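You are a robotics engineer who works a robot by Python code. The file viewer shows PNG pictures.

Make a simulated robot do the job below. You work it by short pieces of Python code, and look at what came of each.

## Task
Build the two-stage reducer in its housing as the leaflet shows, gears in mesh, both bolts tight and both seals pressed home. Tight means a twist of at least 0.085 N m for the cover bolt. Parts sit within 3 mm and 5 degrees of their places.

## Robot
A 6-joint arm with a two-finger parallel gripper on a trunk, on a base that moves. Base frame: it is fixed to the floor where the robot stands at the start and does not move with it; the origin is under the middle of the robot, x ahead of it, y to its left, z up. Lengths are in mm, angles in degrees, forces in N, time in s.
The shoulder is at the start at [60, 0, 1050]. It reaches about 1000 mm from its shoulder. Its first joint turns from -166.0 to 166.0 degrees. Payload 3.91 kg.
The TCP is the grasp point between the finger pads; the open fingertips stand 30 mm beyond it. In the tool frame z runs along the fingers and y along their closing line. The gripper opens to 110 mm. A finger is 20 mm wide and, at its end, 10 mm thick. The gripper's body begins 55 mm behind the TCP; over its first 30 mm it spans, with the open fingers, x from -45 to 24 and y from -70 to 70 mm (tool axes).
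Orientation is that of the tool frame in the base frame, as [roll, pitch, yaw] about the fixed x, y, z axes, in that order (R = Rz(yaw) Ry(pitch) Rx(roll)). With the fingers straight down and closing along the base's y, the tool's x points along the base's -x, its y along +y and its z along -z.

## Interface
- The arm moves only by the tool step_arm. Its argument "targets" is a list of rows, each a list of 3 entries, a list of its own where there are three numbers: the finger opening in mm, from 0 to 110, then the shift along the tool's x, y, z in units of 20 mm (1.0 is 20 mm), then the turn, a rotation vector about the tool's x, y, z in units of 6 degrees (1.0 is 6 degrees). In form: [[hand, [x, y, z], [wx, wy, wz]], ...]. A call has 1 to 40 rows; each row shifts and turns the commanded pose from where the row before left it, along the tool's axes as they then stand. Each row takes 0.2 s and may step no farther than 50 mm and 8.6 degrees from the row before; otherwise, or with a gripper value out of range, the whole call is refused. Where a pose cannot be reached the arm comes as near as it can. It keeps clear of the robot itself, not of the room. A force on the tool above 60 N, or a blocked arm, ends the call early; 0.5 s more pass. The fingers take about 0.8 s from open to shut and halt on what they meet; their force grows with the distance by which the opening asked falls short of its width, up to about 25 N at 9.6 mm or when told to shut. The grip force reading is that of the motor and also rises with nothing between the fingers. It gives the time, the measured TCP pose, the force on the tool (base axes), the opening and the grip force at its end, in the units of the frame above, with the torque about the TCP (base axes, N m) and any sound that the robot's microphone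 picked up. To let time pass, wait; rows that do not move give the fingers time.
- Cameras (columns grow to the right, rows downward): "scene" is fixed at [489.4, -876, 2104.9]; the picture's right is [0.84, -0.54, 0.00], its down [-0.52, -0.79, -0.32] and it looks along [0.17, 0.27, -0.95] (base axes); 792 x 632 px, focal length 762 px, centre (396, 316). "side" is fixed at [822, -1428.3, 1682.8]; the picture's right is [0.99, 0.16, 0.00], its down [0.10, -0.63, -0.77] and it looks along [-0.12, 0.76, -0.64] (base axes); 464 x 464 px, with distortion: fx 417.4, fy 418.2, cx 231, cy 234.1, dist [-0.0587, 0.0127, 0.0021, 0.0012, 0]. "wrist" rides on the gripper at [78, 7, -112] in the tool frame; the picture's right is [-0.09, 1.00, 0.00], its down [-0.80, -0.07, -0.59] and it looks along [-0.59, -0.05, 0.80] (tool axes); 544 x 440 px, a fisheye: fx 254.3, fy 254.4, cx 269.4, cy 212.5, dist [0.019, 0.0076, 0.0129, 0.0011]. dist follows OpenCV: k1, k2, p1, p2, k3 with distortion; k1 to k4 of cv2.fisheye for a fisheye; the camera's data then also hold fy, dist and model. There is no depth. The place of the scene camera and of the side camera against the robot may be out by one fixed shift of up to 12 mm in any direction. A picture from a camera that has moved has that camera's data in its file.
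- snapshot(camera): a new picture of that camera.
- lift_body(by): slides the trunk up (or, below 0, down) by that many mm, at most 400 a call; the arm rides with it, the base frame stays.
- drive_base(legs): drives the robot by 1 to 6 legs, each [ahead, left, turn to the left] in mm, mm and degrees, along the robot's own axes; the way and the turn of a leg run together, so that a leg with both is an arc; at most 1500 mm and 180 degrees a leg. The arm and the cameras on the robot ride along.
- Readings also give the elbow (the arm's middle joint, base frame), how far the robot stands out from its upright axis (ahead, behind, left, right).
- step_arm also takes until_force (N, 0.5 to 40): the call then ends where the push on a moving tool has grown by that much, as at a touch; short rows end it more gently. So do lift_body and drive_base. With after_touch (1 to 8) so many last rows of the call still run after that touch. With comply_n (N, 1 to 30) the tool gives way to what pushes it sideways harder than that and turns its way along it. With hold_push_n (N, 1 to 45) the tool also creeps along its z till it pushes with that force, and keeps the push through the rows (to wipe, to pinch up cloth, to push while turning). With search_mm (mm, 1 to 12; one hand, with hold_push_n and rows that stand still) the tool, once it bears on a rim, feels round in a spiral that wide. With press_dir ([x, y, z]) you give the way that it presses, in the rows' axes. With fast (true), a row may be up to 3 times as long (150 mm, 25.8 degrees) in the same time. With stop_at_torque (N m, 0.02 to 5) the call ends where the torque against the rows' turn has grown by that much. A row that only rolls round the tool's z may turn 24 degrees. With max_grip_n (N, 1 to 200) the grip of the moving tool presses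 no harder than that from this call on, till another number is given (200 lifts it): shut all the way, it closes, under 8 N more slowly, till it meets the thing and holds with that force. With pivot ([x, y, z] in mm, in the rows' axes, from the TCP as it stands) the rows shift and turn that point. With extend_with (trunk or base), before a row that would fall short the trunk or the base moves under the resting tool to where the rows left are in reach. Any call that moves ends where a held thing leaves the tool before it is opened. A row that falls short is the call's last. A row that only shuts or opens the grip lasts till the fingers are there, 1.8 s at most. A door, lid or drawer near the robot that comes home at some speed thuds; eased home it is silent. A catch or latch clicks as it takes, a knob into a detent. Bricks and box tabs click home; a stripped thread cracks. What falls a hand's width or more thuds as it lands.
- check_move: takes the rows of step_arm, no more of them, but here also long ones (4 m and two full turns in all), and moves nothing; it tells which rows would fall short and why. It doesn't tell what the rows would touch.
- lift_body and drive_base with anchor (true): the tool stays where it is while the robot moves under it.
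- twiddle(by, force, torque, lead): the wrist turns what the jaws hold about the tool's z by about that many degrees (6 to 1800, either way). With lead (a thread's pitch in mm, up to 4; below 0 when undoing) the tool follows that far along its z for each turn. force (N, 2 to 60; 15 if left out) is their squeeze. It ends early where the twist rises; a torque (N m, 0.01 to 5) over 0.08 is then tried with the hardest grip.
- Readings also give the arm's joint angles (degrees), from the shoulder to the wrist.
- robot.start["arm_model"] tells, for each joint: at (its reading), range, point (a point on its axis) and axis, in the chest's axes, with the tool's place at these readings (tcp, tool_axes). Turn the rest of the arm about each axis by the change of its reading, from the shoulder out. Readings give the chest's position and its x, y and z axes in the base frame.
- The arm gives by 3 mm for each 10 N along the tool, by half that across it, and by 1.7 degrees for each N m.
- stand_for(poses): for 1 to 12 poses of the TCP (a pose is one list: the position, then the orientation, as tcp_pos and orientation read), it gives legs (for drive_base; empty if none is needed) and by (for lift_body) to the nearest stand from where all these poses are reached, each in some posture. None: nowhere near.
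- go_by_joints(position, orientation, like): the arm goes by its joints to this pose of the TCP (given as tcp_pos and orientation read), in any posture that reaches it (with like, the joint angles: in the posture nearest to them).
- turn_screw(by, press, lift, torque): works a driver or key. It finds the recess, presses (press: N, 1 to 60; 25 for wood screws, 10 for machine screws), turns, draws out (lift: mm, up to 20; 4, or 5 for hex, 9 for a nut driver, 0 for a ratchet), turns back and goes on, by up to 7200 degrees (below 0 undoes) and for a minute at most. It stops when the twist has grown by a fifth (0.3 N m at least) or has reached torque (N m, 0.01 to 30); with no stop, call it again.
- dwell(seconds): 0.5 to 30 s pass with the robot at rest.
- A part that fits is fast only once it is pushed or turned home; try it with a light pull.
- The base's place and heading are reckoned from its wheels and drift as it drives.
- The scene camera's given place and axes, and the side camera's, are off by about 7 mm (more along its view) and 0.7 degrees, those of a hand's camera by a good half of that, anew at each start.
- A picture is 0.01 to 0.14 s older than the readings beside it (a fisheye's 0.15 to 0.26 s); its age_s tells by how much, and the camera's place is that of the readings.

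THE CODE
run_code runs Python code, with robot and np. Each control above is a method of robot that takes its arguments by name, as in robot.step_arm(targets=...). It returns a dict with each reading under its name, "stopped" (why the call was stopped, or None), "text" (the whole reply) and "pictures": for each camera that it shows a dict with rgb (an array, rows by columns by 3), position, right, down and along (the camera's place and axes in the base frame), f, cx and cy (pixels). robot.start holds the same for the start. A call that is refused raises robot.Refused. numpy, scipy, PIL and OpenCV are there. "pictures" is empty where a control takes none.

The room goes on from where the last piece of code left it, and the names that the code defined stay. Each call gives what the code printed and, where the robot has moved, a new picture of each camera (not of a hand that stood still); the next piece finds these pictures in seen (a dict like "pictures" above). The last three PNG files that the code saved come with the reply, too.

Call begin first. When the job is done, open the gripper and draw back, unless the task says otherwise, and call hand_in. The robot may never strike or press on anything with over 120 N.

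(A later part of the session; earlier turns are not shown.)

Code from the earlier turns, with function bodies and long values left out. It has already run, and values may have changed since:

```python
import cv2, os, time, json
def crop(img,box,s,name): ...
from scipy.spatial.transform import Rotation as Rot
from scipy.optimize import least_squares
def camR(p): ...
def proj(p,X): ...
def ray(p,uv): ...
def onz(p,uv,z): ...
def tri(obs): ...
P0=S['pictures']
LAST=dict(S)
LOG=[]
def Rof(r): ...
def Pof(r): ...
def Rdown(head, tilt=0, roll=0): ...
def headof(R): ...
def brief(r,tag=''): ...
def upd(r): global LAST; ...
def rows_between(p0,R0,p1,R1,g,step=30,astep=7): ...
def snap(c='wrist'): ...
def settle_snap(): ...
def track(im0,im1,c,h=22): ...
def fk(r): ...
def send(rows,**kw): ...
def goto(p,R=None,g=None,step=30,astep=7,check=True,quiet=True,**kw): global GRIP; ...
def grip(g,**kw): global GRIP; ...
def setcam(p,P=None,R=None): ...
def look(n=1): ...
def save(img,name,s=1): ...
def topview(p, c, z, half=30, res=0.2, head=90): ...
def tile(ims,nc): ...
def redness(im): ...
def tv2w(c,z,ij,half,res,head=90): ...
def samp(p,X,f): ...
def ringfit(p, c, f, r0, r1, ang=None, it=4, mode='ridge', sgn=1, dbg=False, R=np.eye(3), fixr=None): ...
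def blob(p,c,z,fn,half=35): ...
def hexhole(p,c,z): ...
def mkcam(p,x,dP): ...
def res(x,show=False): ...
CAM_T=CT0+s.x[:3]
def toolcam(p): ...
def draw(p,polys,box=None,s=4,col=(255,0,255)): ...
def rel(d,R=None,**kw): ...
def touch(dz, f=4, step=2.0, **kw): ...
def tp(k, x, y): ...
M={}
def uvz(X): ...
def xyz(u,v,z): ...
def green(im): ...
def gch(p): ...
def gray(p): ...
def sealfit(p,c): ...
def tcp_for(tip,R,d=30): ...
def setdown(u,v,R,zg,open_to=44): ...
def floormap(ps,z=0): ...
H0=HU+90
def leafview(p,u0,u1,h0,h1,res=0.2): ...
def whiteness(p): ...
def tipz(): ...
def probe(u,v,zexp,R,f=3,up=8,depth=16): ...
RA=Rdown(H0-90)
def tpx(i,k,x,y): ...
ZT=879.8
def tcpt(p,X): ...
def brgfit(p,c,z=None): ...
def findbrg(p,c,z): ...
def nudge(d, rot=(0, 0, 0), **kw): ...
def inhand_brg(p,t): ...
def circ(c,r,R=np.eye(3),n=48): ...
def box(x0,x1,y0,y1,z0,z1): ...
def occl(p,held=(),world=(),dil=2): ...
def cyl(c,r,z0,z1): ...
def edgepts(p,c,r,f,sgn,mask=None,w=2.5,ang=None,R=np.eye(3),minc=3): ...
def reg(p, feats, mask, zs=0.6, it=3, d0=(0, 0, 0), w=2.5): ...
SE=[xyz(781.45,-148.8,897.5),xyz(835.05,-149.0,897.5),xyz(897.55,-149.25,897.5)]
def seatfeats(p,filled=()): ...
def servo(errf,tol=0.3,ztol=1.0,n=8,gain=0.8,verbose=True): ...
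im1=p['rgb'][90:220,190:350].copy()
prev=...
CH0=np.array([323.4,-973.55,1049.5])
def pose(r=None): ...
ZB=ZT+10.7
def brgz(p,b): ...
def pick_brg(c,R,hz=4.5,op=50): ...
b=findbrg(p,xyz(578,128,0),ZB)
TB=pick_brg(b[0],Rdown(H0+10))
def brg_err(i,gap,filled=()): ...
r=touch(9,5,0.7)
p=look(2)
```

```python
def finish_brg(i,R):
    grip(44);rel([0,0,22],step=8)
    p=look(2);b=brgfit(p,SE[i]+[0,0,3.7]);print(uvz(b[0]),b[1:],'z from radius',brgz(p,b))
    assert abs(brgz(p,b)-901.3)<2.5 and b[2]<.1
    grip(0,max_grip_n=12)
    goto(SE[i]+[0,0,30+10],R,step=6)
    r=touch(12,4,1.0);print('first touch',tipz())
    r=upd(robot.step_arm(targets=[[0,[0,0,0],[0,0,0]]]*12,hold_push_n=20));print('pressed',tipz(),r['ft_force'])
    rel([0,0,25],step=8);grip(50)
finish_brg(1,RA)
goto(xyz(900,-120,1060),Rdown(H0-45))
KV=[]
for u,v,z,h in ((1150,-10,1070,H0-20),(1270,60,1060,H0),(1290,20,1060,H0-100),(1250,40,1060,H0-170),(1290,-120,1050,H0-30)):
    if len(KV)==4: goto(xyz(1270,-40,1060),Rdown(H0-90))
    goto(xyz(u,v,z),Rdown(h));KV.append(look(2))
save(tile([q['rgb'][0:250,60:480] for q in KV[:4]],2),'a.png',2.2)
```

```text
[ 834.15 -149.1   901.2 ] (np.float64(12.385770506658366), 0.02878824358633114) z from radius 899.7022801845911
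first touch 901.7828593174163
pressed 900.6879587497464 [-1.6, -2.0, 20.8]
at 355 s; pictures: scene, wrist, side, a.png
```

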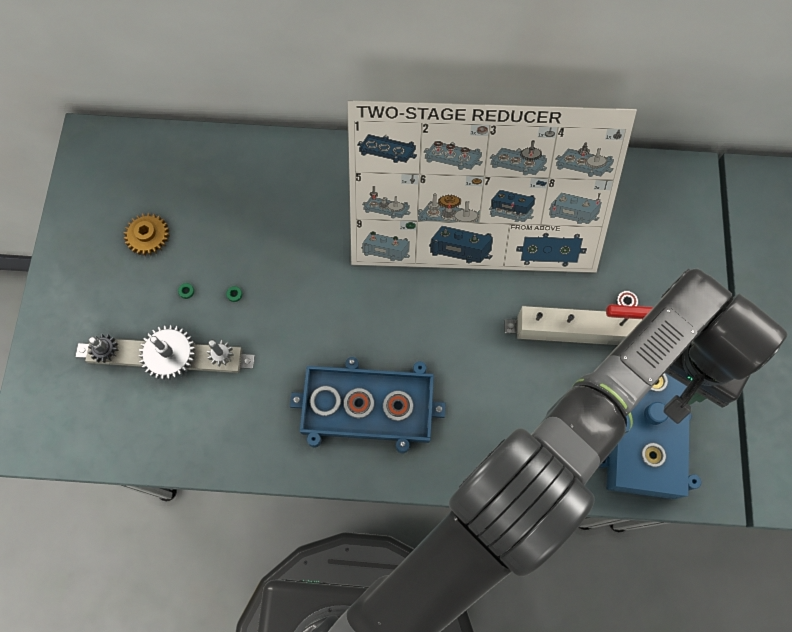

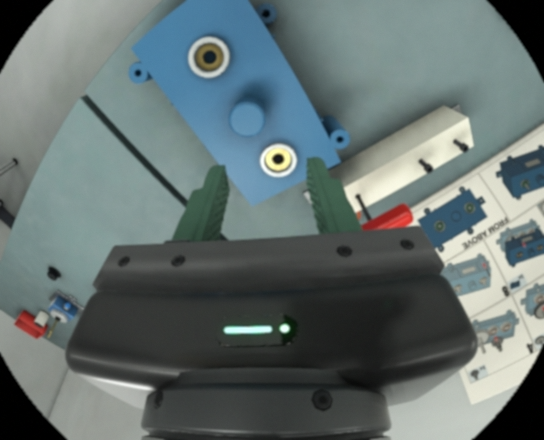

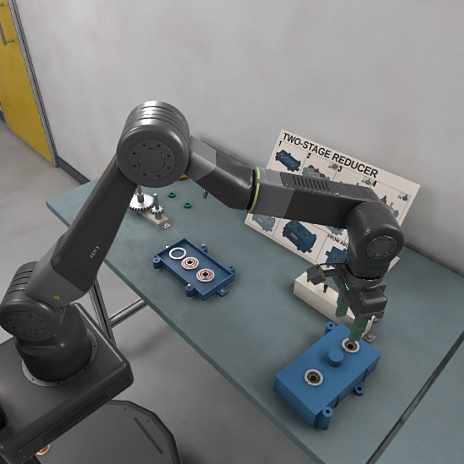

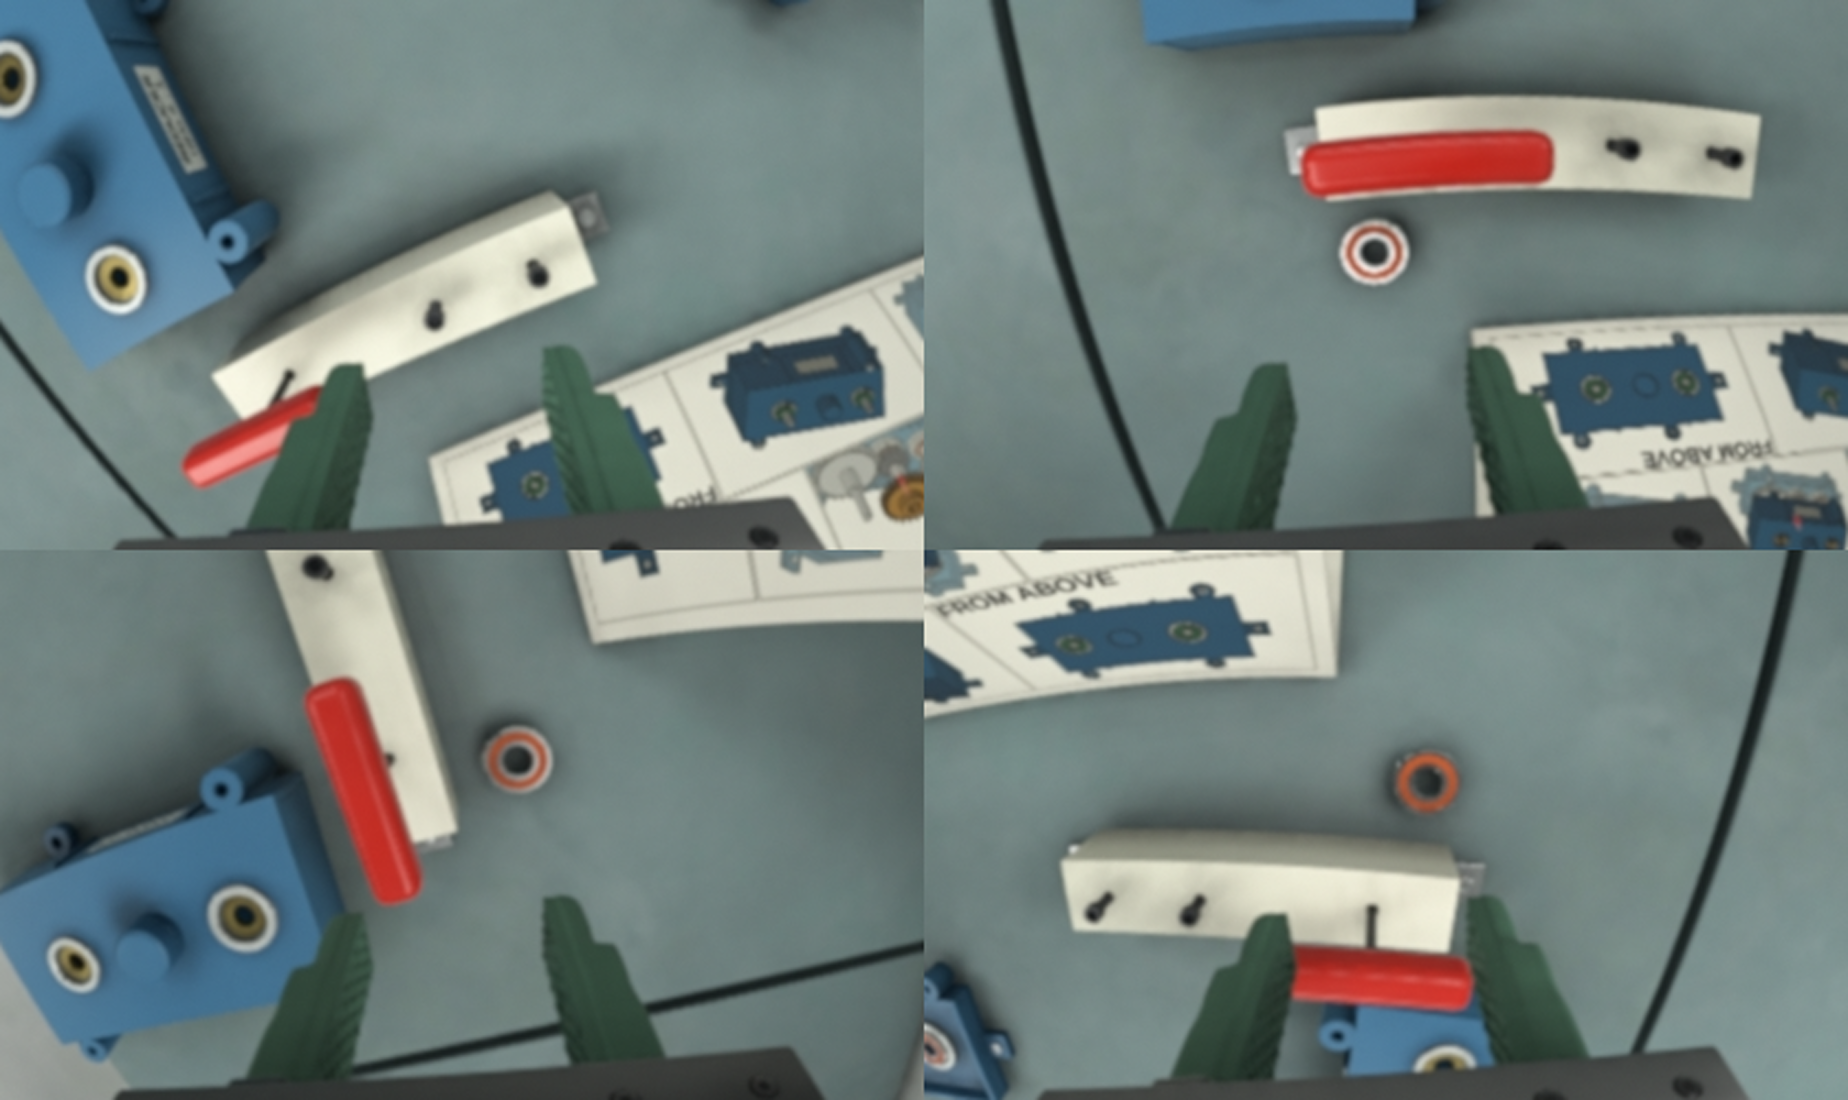

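```python
def kp(k,x,y): return KV[k],((x+.5)/2.2-.5-420*(k%2)+60,(y+.5)/2.2-.5-250*(k//2))
for n,ob in {'b3':[kp(1,1374,252),kp(2,517,760),kp(3,1427,783)],'bolt1':[kp(0,538,274),kp(1,1732,157),kp(3,1095,911)],'bolt2':[kp(0,434,317),kp(1,1629,149),kp(2,315,567),kp(3,1191,913)],
 'keyhole':[kp(0,290,373),kp(2,390,759),kp(3,1373,909)],'rackFL':[kp(0,567,204),kp(1,1761,115),kp(3,1073,930)],'rackBL':[kp(0,597,283),kp(1,1752,198),kp(3,1062,860)],
 'rackFR':[kp(0,213,375),kp(1,1316,108),kp(3,1450,950)],'rackBR':[kp(2,457,830),kp(3,1459,879)],'leafBR':[kp(0,430,458),kp(1,1471,329),kp(2,593,642),kp(3,1336,676)],
 'keyR':[kp(0,190,477),kp(1,1303,170),kp(2,400,902),kp(3,1473,985)],'keyL':[kp(1,1553,156),kp(2,331,683)],
 'covA':[kp(0,115,280),kp(2,242,918),(KV[4],(278.5,160))],'covB':[kp(2,74,965),(KV[4],(208.5,57))],'knob':[kp(0,45,194),kp(2,144,952),(KV[4],(246,119))],'covbolt':[kp(0,227,241),kp(2,221,790),kp(3,1337,1035),(KV[4],(339.5,139.5))]}.items():
    t=tri(ob);M[n]=t[0];print(n,uvz(M[n]),round(np.std(t[1]),2))
```

```text
b3 [1272.95   56.14  890.48] 0.15
bolt1 [1114.24    0.82  945.55] 0.41
bolt2 [1164.57    0.67  945.29] 0.68
keyhole [1250.33    0.49  926.81] 0.3
rackFL [1089.05  -19.47  928.61] 0.4
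rackBL [1089.57   21.09  929.01] 0.57
rackFR [1290.11  -19.31  927.06] 0.51
rackBR [1289.66   20.34  929.28] 0.07
leafBR [1223.01  106.72  884.03] 0.26
keyR [1289.71    0.66  993.25] 1.22
keyL [1210.92    1.07  993.62] 0.95
covA [1298.1   -91.38  937.87] 0.25
covB [1289.79 -207.84  937.09] 0.39
knob [1294.51 -145.34  951.05] 0.48
covbolt [1236.63  -74.76  933.24] 0.32
at 355 s; pictures: none, as the robot has not moved
```

```python
# align the fixed cameras to the present frame with known points
sc=dict(P0['scene']);sd=dict(P0['side'])
def fitcam(p,pairs):
    X=np.array([a for a,b in pairs]);uv=np.array([b for a,b in pairs],float);R0=camR(p);t0=np.array(p['position'])
    def mk(x):
        q=dict(p);q['position']=t0+x[:3];q['right'],q['down'],q['along']=R0@Rot.from_rotvec(np.radians(x[3:])).as_matrix();return q
    s=least_squares(lambda x:np.r_[(proj(mk(x),X)-uv).ravel()/.4,x[:3]/40,x[3:]/2],np.zeros(6));print(s.x,np.std(s.fun[:-6])*.4);return mk(s.x)
sc=fitcam(sc,[(SE[0],(325,401)),(SE[1],(358.5,402.7)),(SE[2],(397.7,405.3)),(M['covA'],(655.7,379.6)),(M['covB'],(653.4,454.5)),(M['b3'],(627.1,299.6)),(xyz(576.8,129.4,890.5),(222.7,235.8)),(xyz(685.6,26.4,890.5),(278.5,295.8))])
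sd=fitcam(sd,[(SE[0],(177,253)),(SE[1],(189.7,262.4)),(SE[2],(204.7,274.8)),(M['covA'],(350,345.5)),(M['covB'],(313,377.5)),(M['knob'],(335,354.5)),(xyz(576.8,129.4,890.5),(204.3,187)),(xyz(685.6,26.4,890.5),(202.5,213.8))])
goto(xyz(1200,-200,1060),Rdown(H0+70));p=look()
def fx(cam,name): q=dict(cam);q['rgb']=snap(name)['rgb'];return q
q=fx(sd,'side');T2=lambda X:p['P']+np.array(X,float)@p['R'].T
c=proj(q,T2([30,0,-60]))[0].astype(int)
im1=draw(q,[T2([CAM_T]),T2([[0,0,30],[0,0,-120]]),T2([[50,7,-100],[110,7,-100]]),T2([[50,7,-80],[110,7,-80]])],(c[0]-60,c[1]-55,min(464,c[0]+60),c[1]+55),7)
goto(xyz(1200,-200,1060),Rdown(H0-20));p=look();q=fx(sd,'side');c=proj(q,T2([30,0,-60]))[0].astype(int)
im2=draw(q,[T2([CAM_T]),T2([[0,0,30],[0,0,-120]]),T2([[50,7,-100],[110,7,-100]]),T2([[50,7,-80],[110,7,-80]])],(c[0]-60,c[1]-55,min(464,c[0]+60),c[1]+55),7)
save(tile([im1,im2],2),'a.png')
```

```text
[14.43 24.51 -4.5   0.5  -0.2  -0.55] 0.23335434553657547
[16.4  30.1  -8.14 -0.31  0.08 -0.92] 0.3487878386039261
at 362 s; pictures: scene, wrist, side, a.png
```

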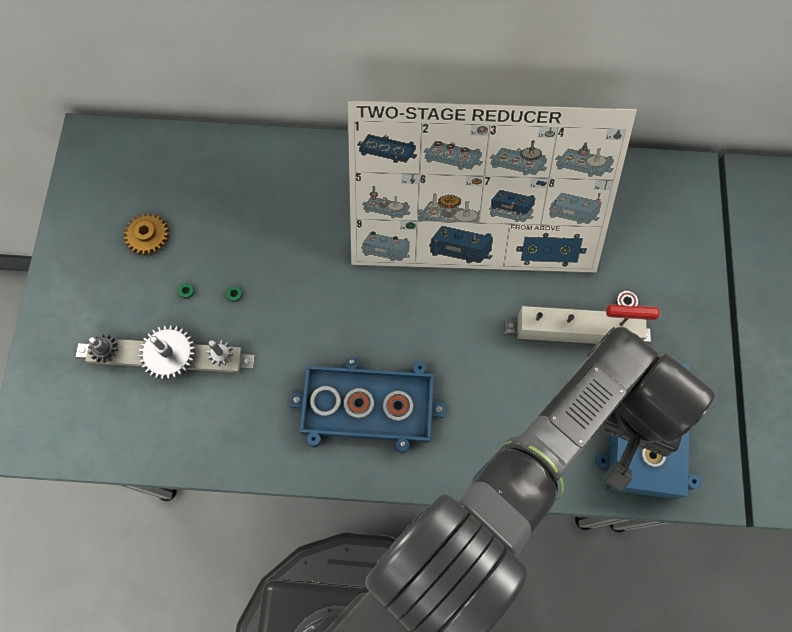

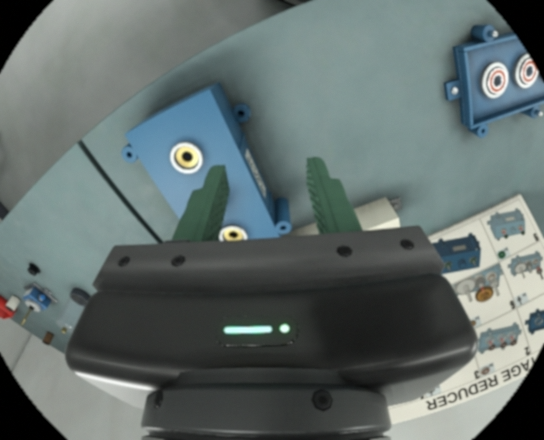

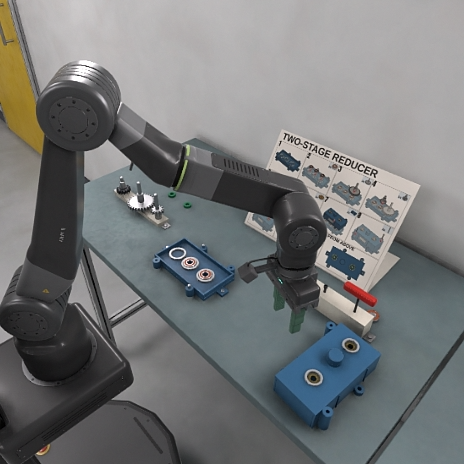

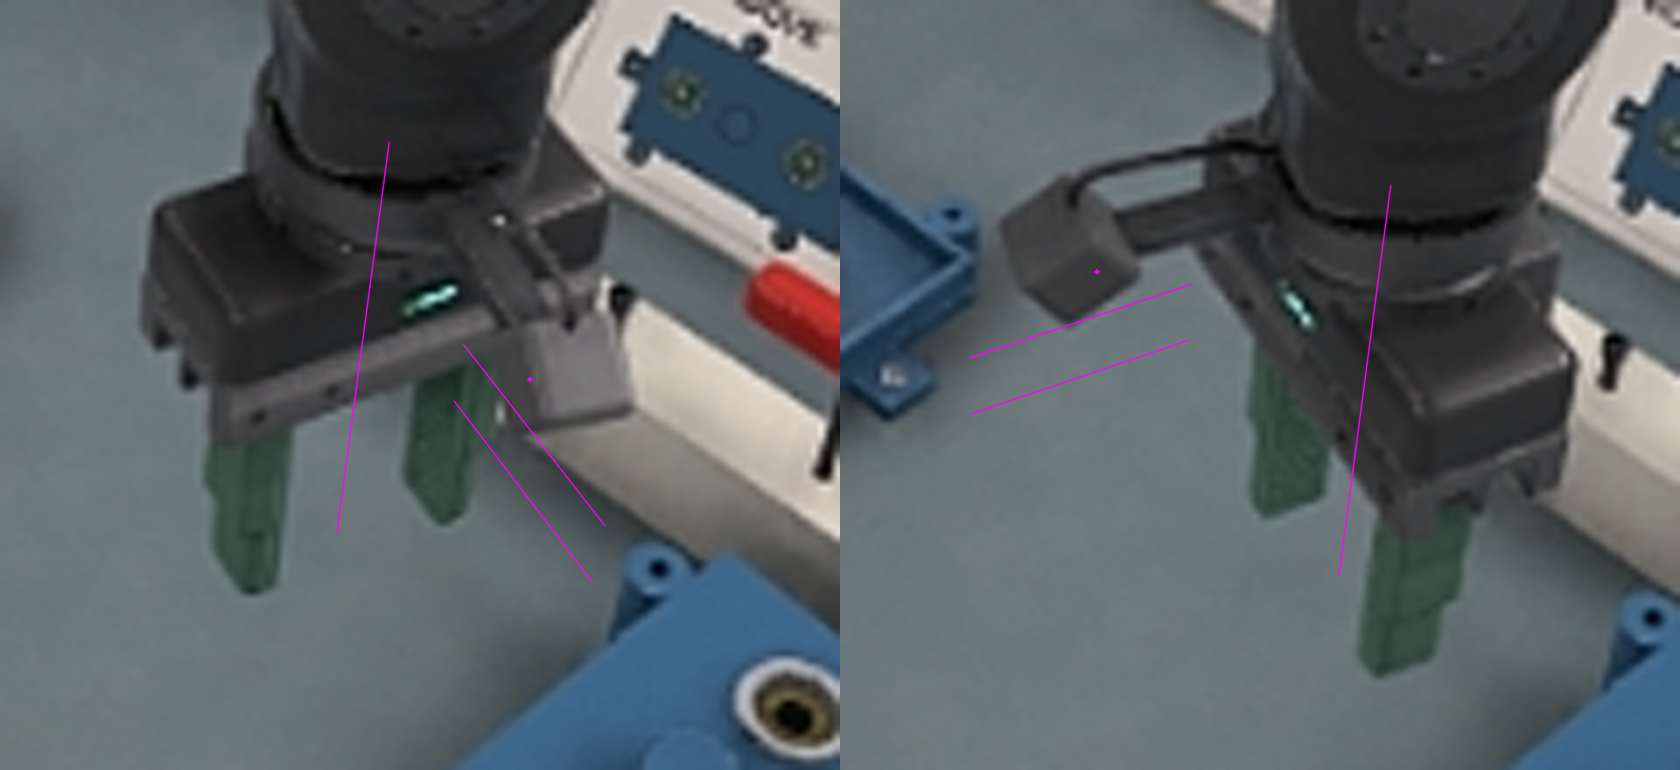

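```python
R=Rdown(H0);c=M['b3']
goto([c[0],c[1],1060],R,g=50);goto([c[0],c[1],950],R,step=12,until_force=5);assert not LAST['stopped']
p=look(2);b=brgfit(p,c,ZB);print(uvz(b[0]),b[1:],brgz(p,b))
goto([b[0][0],b[0][1],930],R,step=4,until_force=4);assert not LAST['stopped']
TB=pick_brg(b[0],R)
rel([0,0,125],step=15)
```

```text
[1272.98   56.22  890.5 ] (np.float64(13.04730368205037), 0.27772077563793296) 897.8055709796308
err [-1.82 -1.51 -1.2 ] ztop 840.7
err [-0.31 -2.43 -0.2 ] ztop 859.67
err [-1.51  0.87 -0.51] ztop 846.79
err [ 3.65  0.54 -0.15] ztop 871.97
grip t 378.4 p [1060.4, -700.4, 914.5] head 54.0 zax [ 0.2 -0.1] F [0.7, -0.6, 0.0] T [-0.01, -0.04, 0.02] w 33.6 g 24.8   
in hand (array([ 0.48,  0.03, 24.14]), np.float64(12.755563769121933), 0.17938488554408494)
at 383 s; pictures: scene, wrist, side
```

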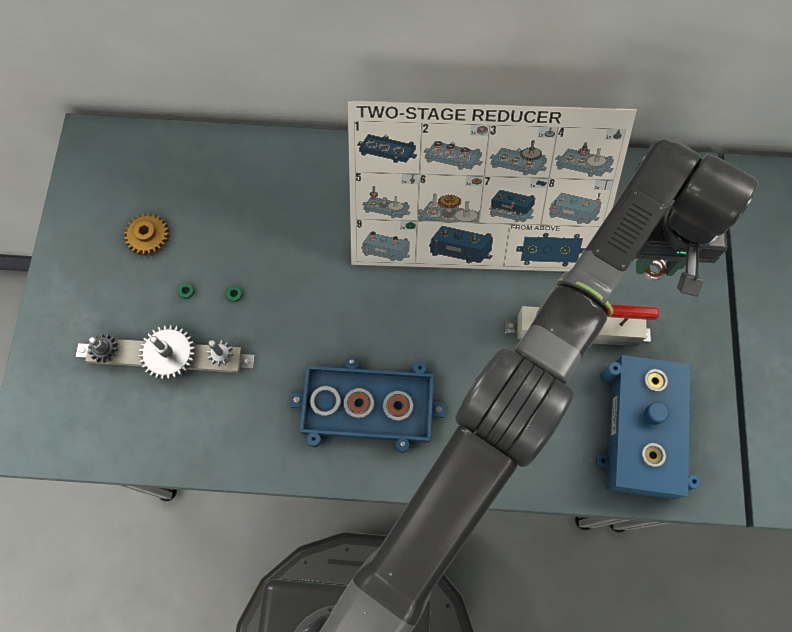

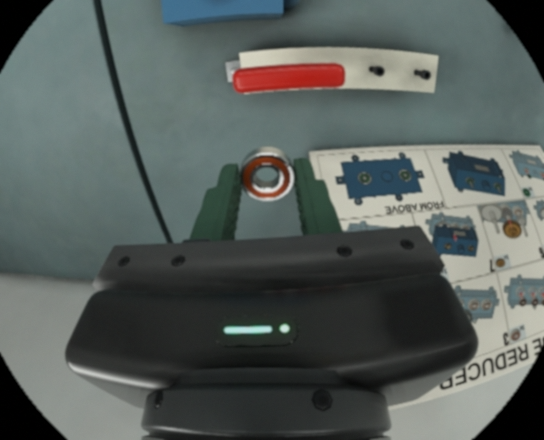

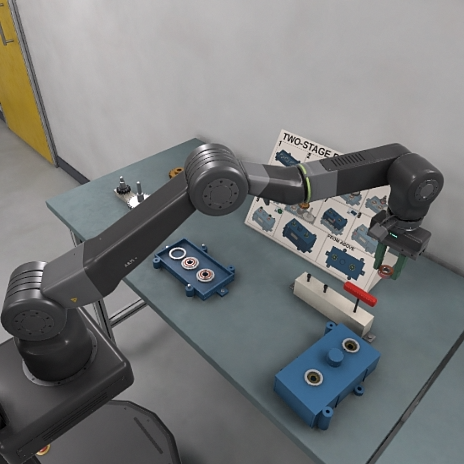

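```python
goto(xyz(1200,-20,1070),Rdown(H0));goto(xyz(1000,-90,1060),Rdown(H0));goto(xyz(1010,-100,960),Rdown(H0))
p=look(3);print(inhand_brg(p,TB))
save(draw(toolcam(p),[circ(TB,12.5),circ(TB+[0,0,11],17.3)],(220,130,320,220),9),'a.png')
```

```text
(array([ 0.11,  0.06, 24.14]), np.float64(12.535384650802438), 0.03230304525192551)
at 389 s; pictures: scene, wrist, side, a.png
```

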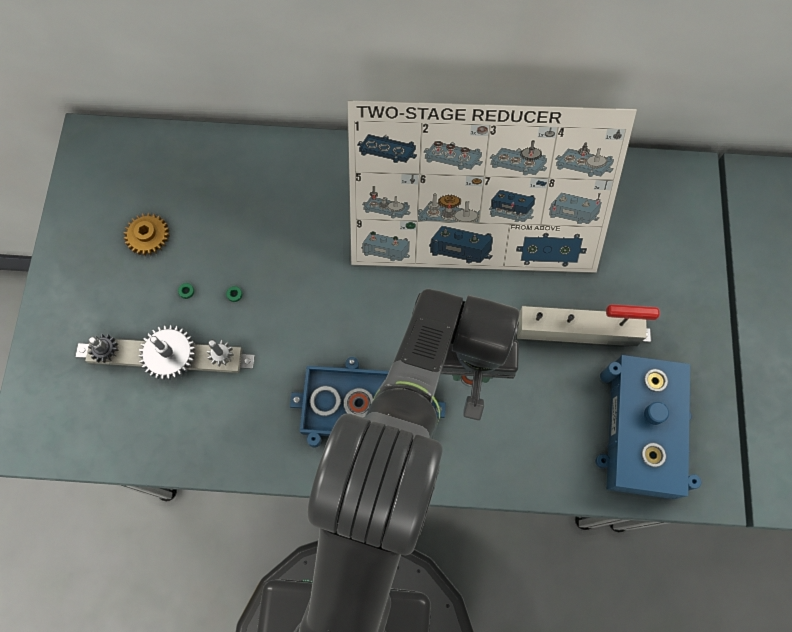

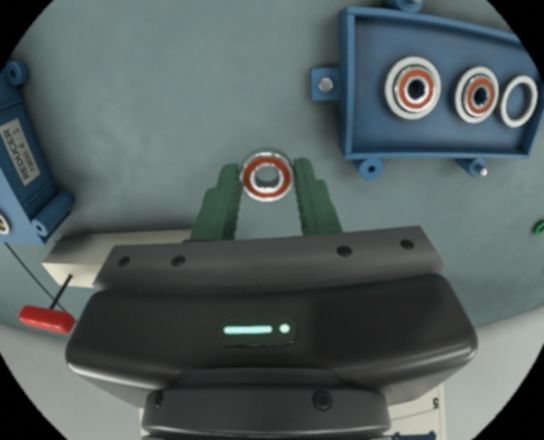

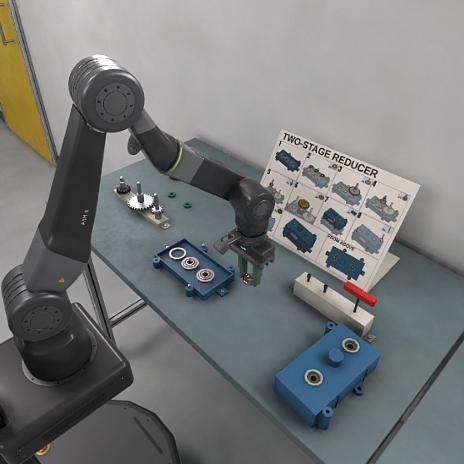

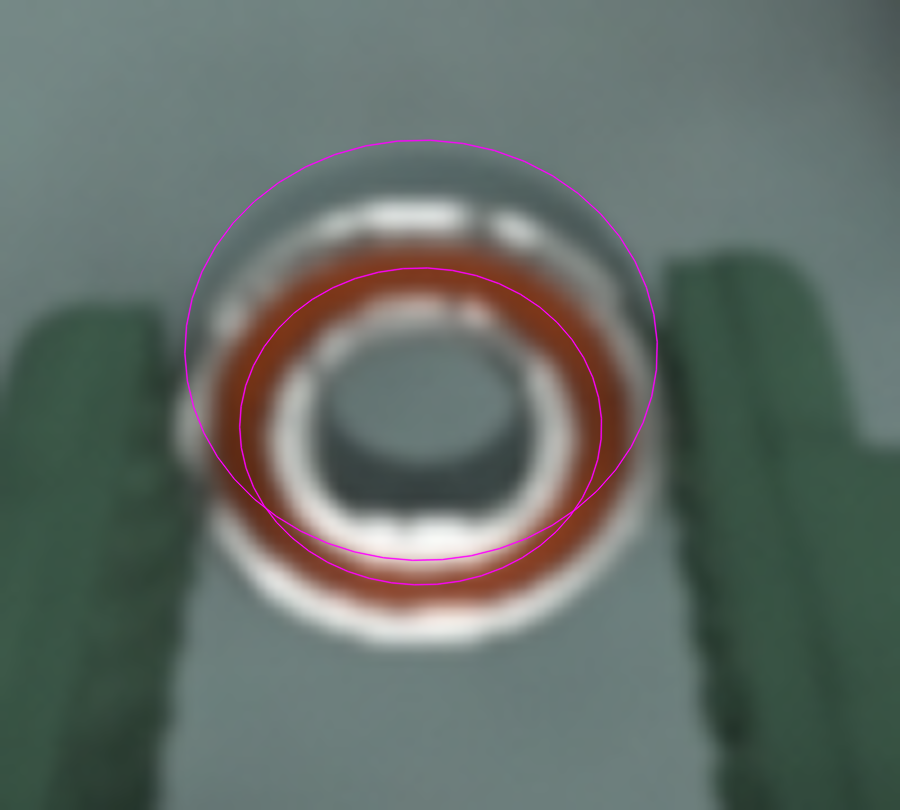

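```python
TB=inhand_brg(p,TB)[0];RB=Rdown(H0+90)
goto(xyz(950,-120,1000),Rdown(H0+20));goto(SE[0]+[0,0,100],RB);goto(SE[0]+[0,0,35+6]-RB@(TB*[1,1,0]),RB,step=12)
p,e=servo(brg_err(0,2.5,(1,2)),tol=0.35)
r=touch(9,5,0.7);brief(r);p=look(2);e=brg_err(0,0,(1,2))(p);print('after',uvz(e),inhand_brg(p,TB),tipz());brief(LAST)
if e[2]>2: finish_brg(0,RB)
```

```text
err [ 1.24  1.04 -5.8 ]
  err [ 0.03 -0.23 -0.17]
 t 399.7 p [545.3, -580.5, 928.5] head 144.0 zax [-0.1  0.2] F [-0.2, 1.1, -0.3] T [0.02, -0.02, -0.02] w 33.6 g 24.9 STOP: stopped in row 13: the force on the tool changed by as much as was asked; the commanded pose now lies on the row's line, as far along as the tool got 
after [ 0.   -0.08  3.62] (array([ 0.16,  0.07, 24.14]), np.float64(12.516743939743108), 0.04307096336994043) 898.4952542784802
 t 400.2 p [545.3, -580.4, 928.6] head 143.9 zax [-0.1  0.2] F [-0.4, -0.4, -0.6] T [0.02, -0.02, -0.01] w 33.6 g 24.6   
[ 781.27 -149.    901.2 ] (np.float64(12.456546262516584), 0.03618675295659379) z from radius 900.632817547681
first touch 900.9977287852444
pressed 901.0959318694845 [-2.8, -1.1, 19.2]
at 413 s; pictures: scene, wrist, side
```

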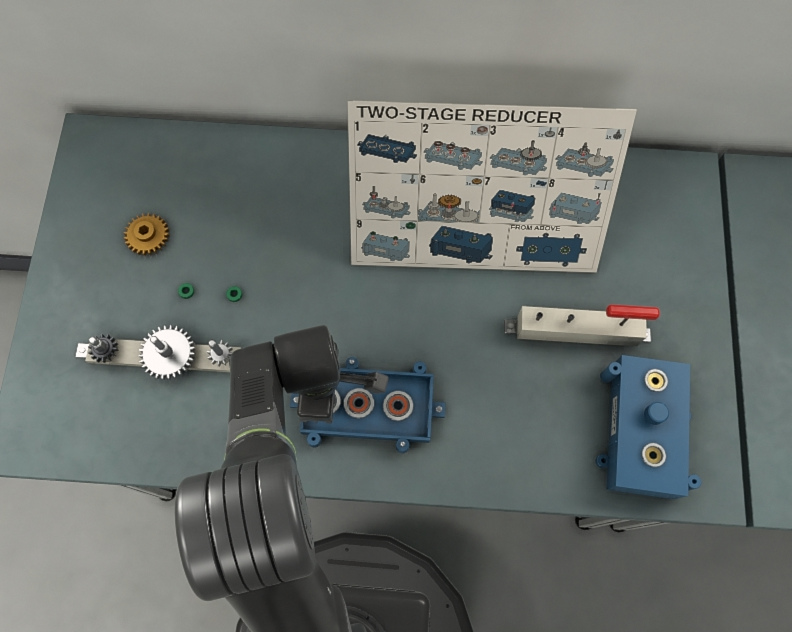

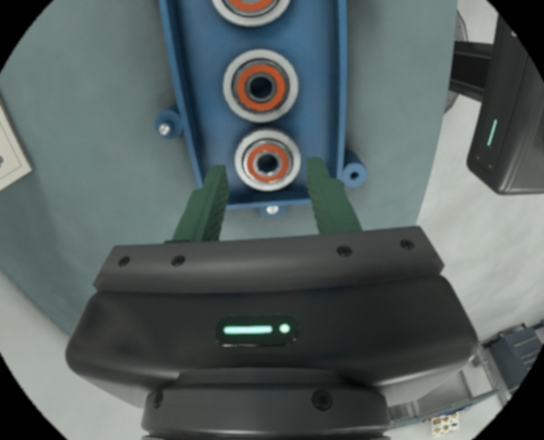

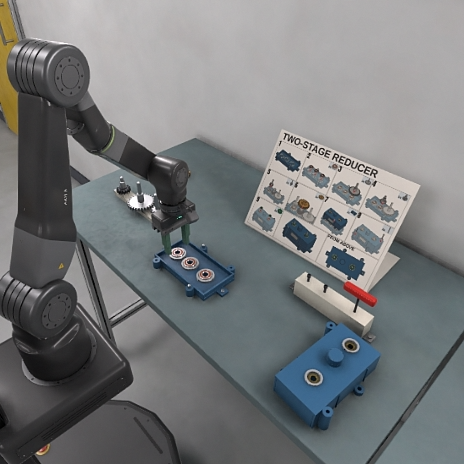

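```python
rel([0,0,100]);goto(xyz(700,-100,1050),Rdown(H0),g=110)
SH=[]
for u,v,z,h in ((611,-40,1030,H0),(521,-40,1030,H0),(420,-40,1030,H0),(450,-90,1030,H0+90),(540,-90,1030,H0+90)):
    goto(xyz(u,v,z),Rdown(h));SH.append(look(2))
goto(xyz(540,-220,1030),Rdown(H0+90),g=20)
for u,v,z in ((560,-215,950),(470,-215,950),(380,-215,950)):
    goto(xyz(u,v,z),Rdown(H0+90),step=15);SH.append(look(2))
rel([0,0,100])
save(tile([q['rgb'][0:250,100:440] for q in SH[:4]],2),'a.png',2.6);save(tile([q['rgb'][0:260,0:230] for q in SH[5:]],3),'b.png',2.8)
```

```text
at 439 s; pictures: scene, wrist, side, a.png, b.png
```

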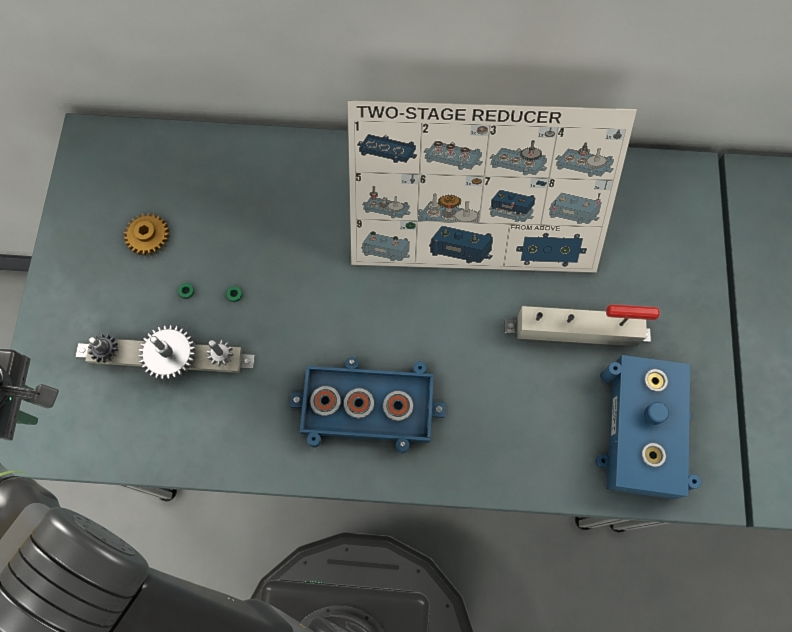

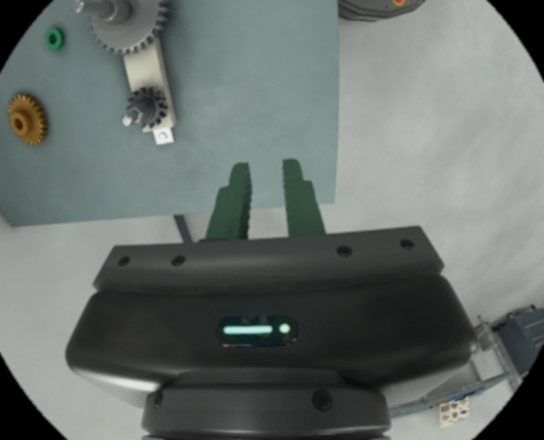

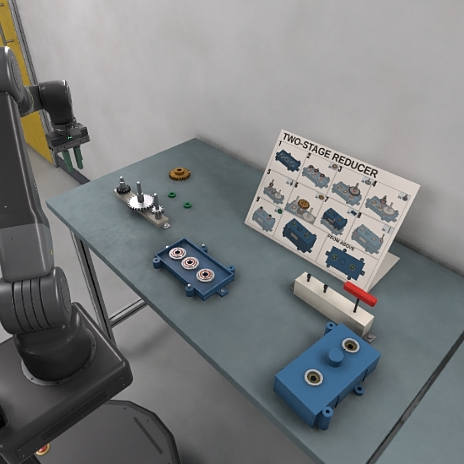

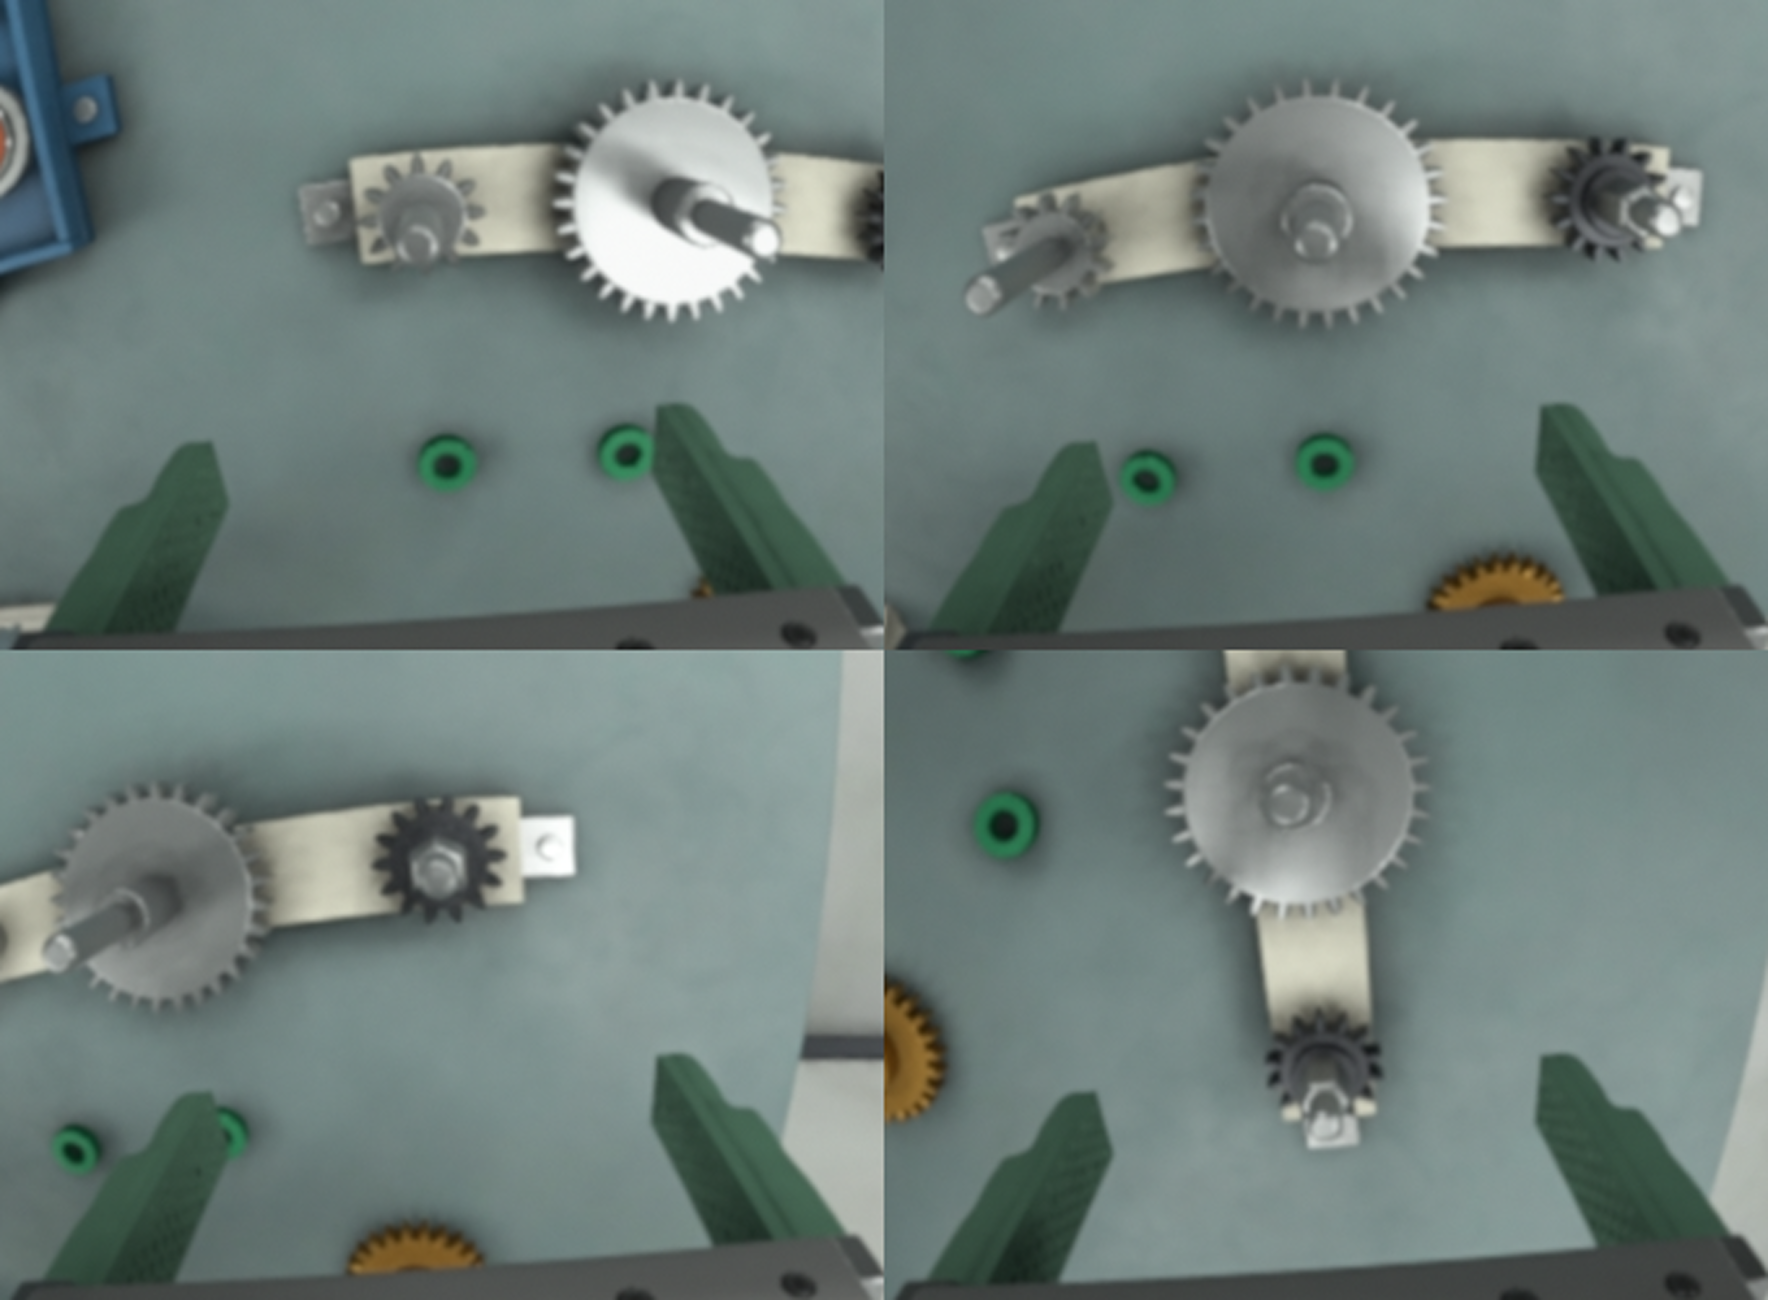

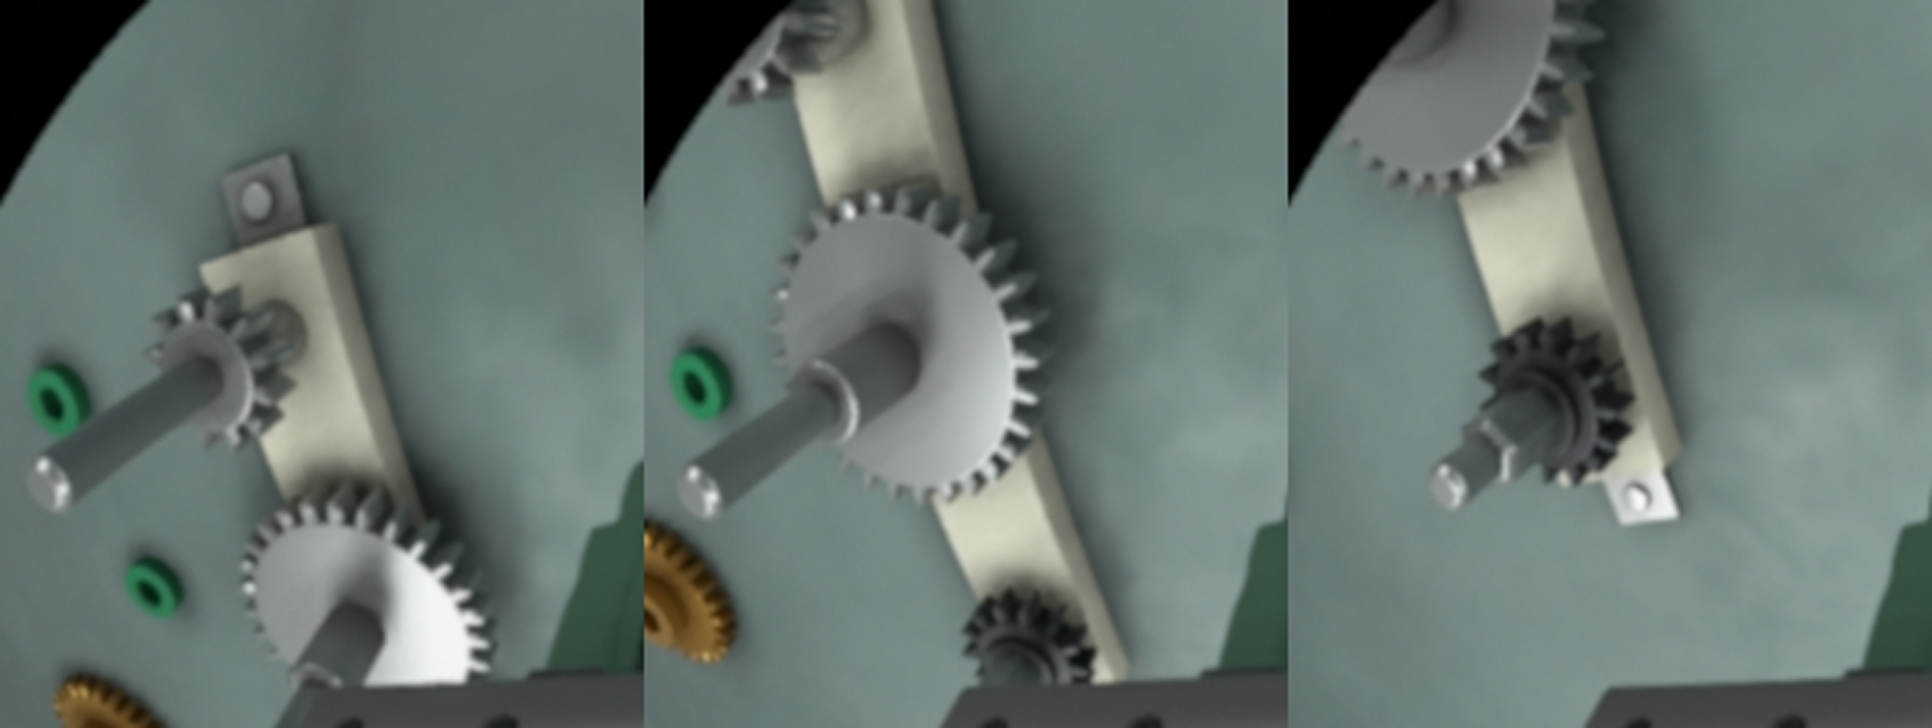

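```python
def ap(k,x,y): return SH[k],((x+.5)/2.6-.5-340*(k%2)+100,(y+.5)/2.6-.5-250*(k//2))
def bp(k,x,y): return SH[5+k],((x+.5)/2.8-.5-230*k,(y+.5)/2.8-.5)
for n,ob in {'inp':[ap(0,418,245),ap(1,982,296),bp(0,47,484)],'out':[ap(0,762,241),ap(1,1316,239),ap(2,58,952),ap(3,1288,801),bp(1,699,492)],'mid':[ap(1,1665,220),ap(2,436,874),ap(3,1325,1125),bp(2,1447,486)],
 'rackFR':[ap(0,351,157),bp(0,311,228)],'rackFL':[ap(1,1668,147),ap(2,520,796)]}.items():
    t=tri(ob);M[n]=t[0];print(n,uvz(M[n]),round(np.std(t[1]),2))
def sideview(p,c,z0,z1,half=50,res=0.15,grid=True):
    d=np.array(c)-p['position'];d[2]=0;d/=np.linalg.norm(d);rt=np.array([d[1],-d[0],0])
    xx,zz=np.meshgrid(np.arange(-half,half,res),np.arange(z1,z0,-res));X=np.array([c[0],c[1],0])+xx[...,None]*rt+zz[...,None]*np.array([0,0,1.])
    uv=proj(p,X.reshape(-1,3)).reshape(*xx.shape,2).astype(np.float32);im=cv2.remap(p['rgb'],uv[...,0],uv[...,1],cv2.INTER_CUBIC)
    if grid:
        for z in range(int(np.ceil(z0/10))*10,int(z1),10):
            y=int((z1-z)/res);cv2.line(im,(0,y),(25,y),(255,255,0),1);cv2.putText(im,str(z),(28,y+4),0,.45,(255,255,0),1)
            for x in (-20,-10,0,10,20): cv2.circle(im,(int((x+half)/res),y),1,(255,0,255),-1)
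    return im
save(tile([sideview(SH[5],M['inp'],870,995,36),sideview(SH[6],M['out'],870,995,50),sideview(SH[7],M['mid'],870,995,36)],3),'a.png')
```

```text
inp [609.16 -88.56 979.45] 0.43
out [519.52 -88.68 979.38] 0.69
mid [414.71 -88.39 951.35] 0.41
rackFR [ 633.71 -109.48  893.15] 0.78
rackFL [ 383.17 -108.17  890.87] 0.14
at 439 s; pictures: none, as the robot has not moved
```

```python
save(tile([sideview(SH[5],M['inp'],870,995,36),sideview(SH[6],M['out'],870,995,50),sideview(SH[7],M['mid'],870,995,36)],3),'s1.png')
print(os.listdir('.'))
```

```text
['now.json', '.link', 'leaf.png', '.new', 'parts.png', 'a.png', '.mark', 'c.png', 'w.png', '.shown', 's1.png', 'v.png', 'printed.txt', 'pics', 'cal.png', 'f.png', 'side.png', 'b.png', 'right.png']
at 439 s; pictures: none, as the robot has not moved
```

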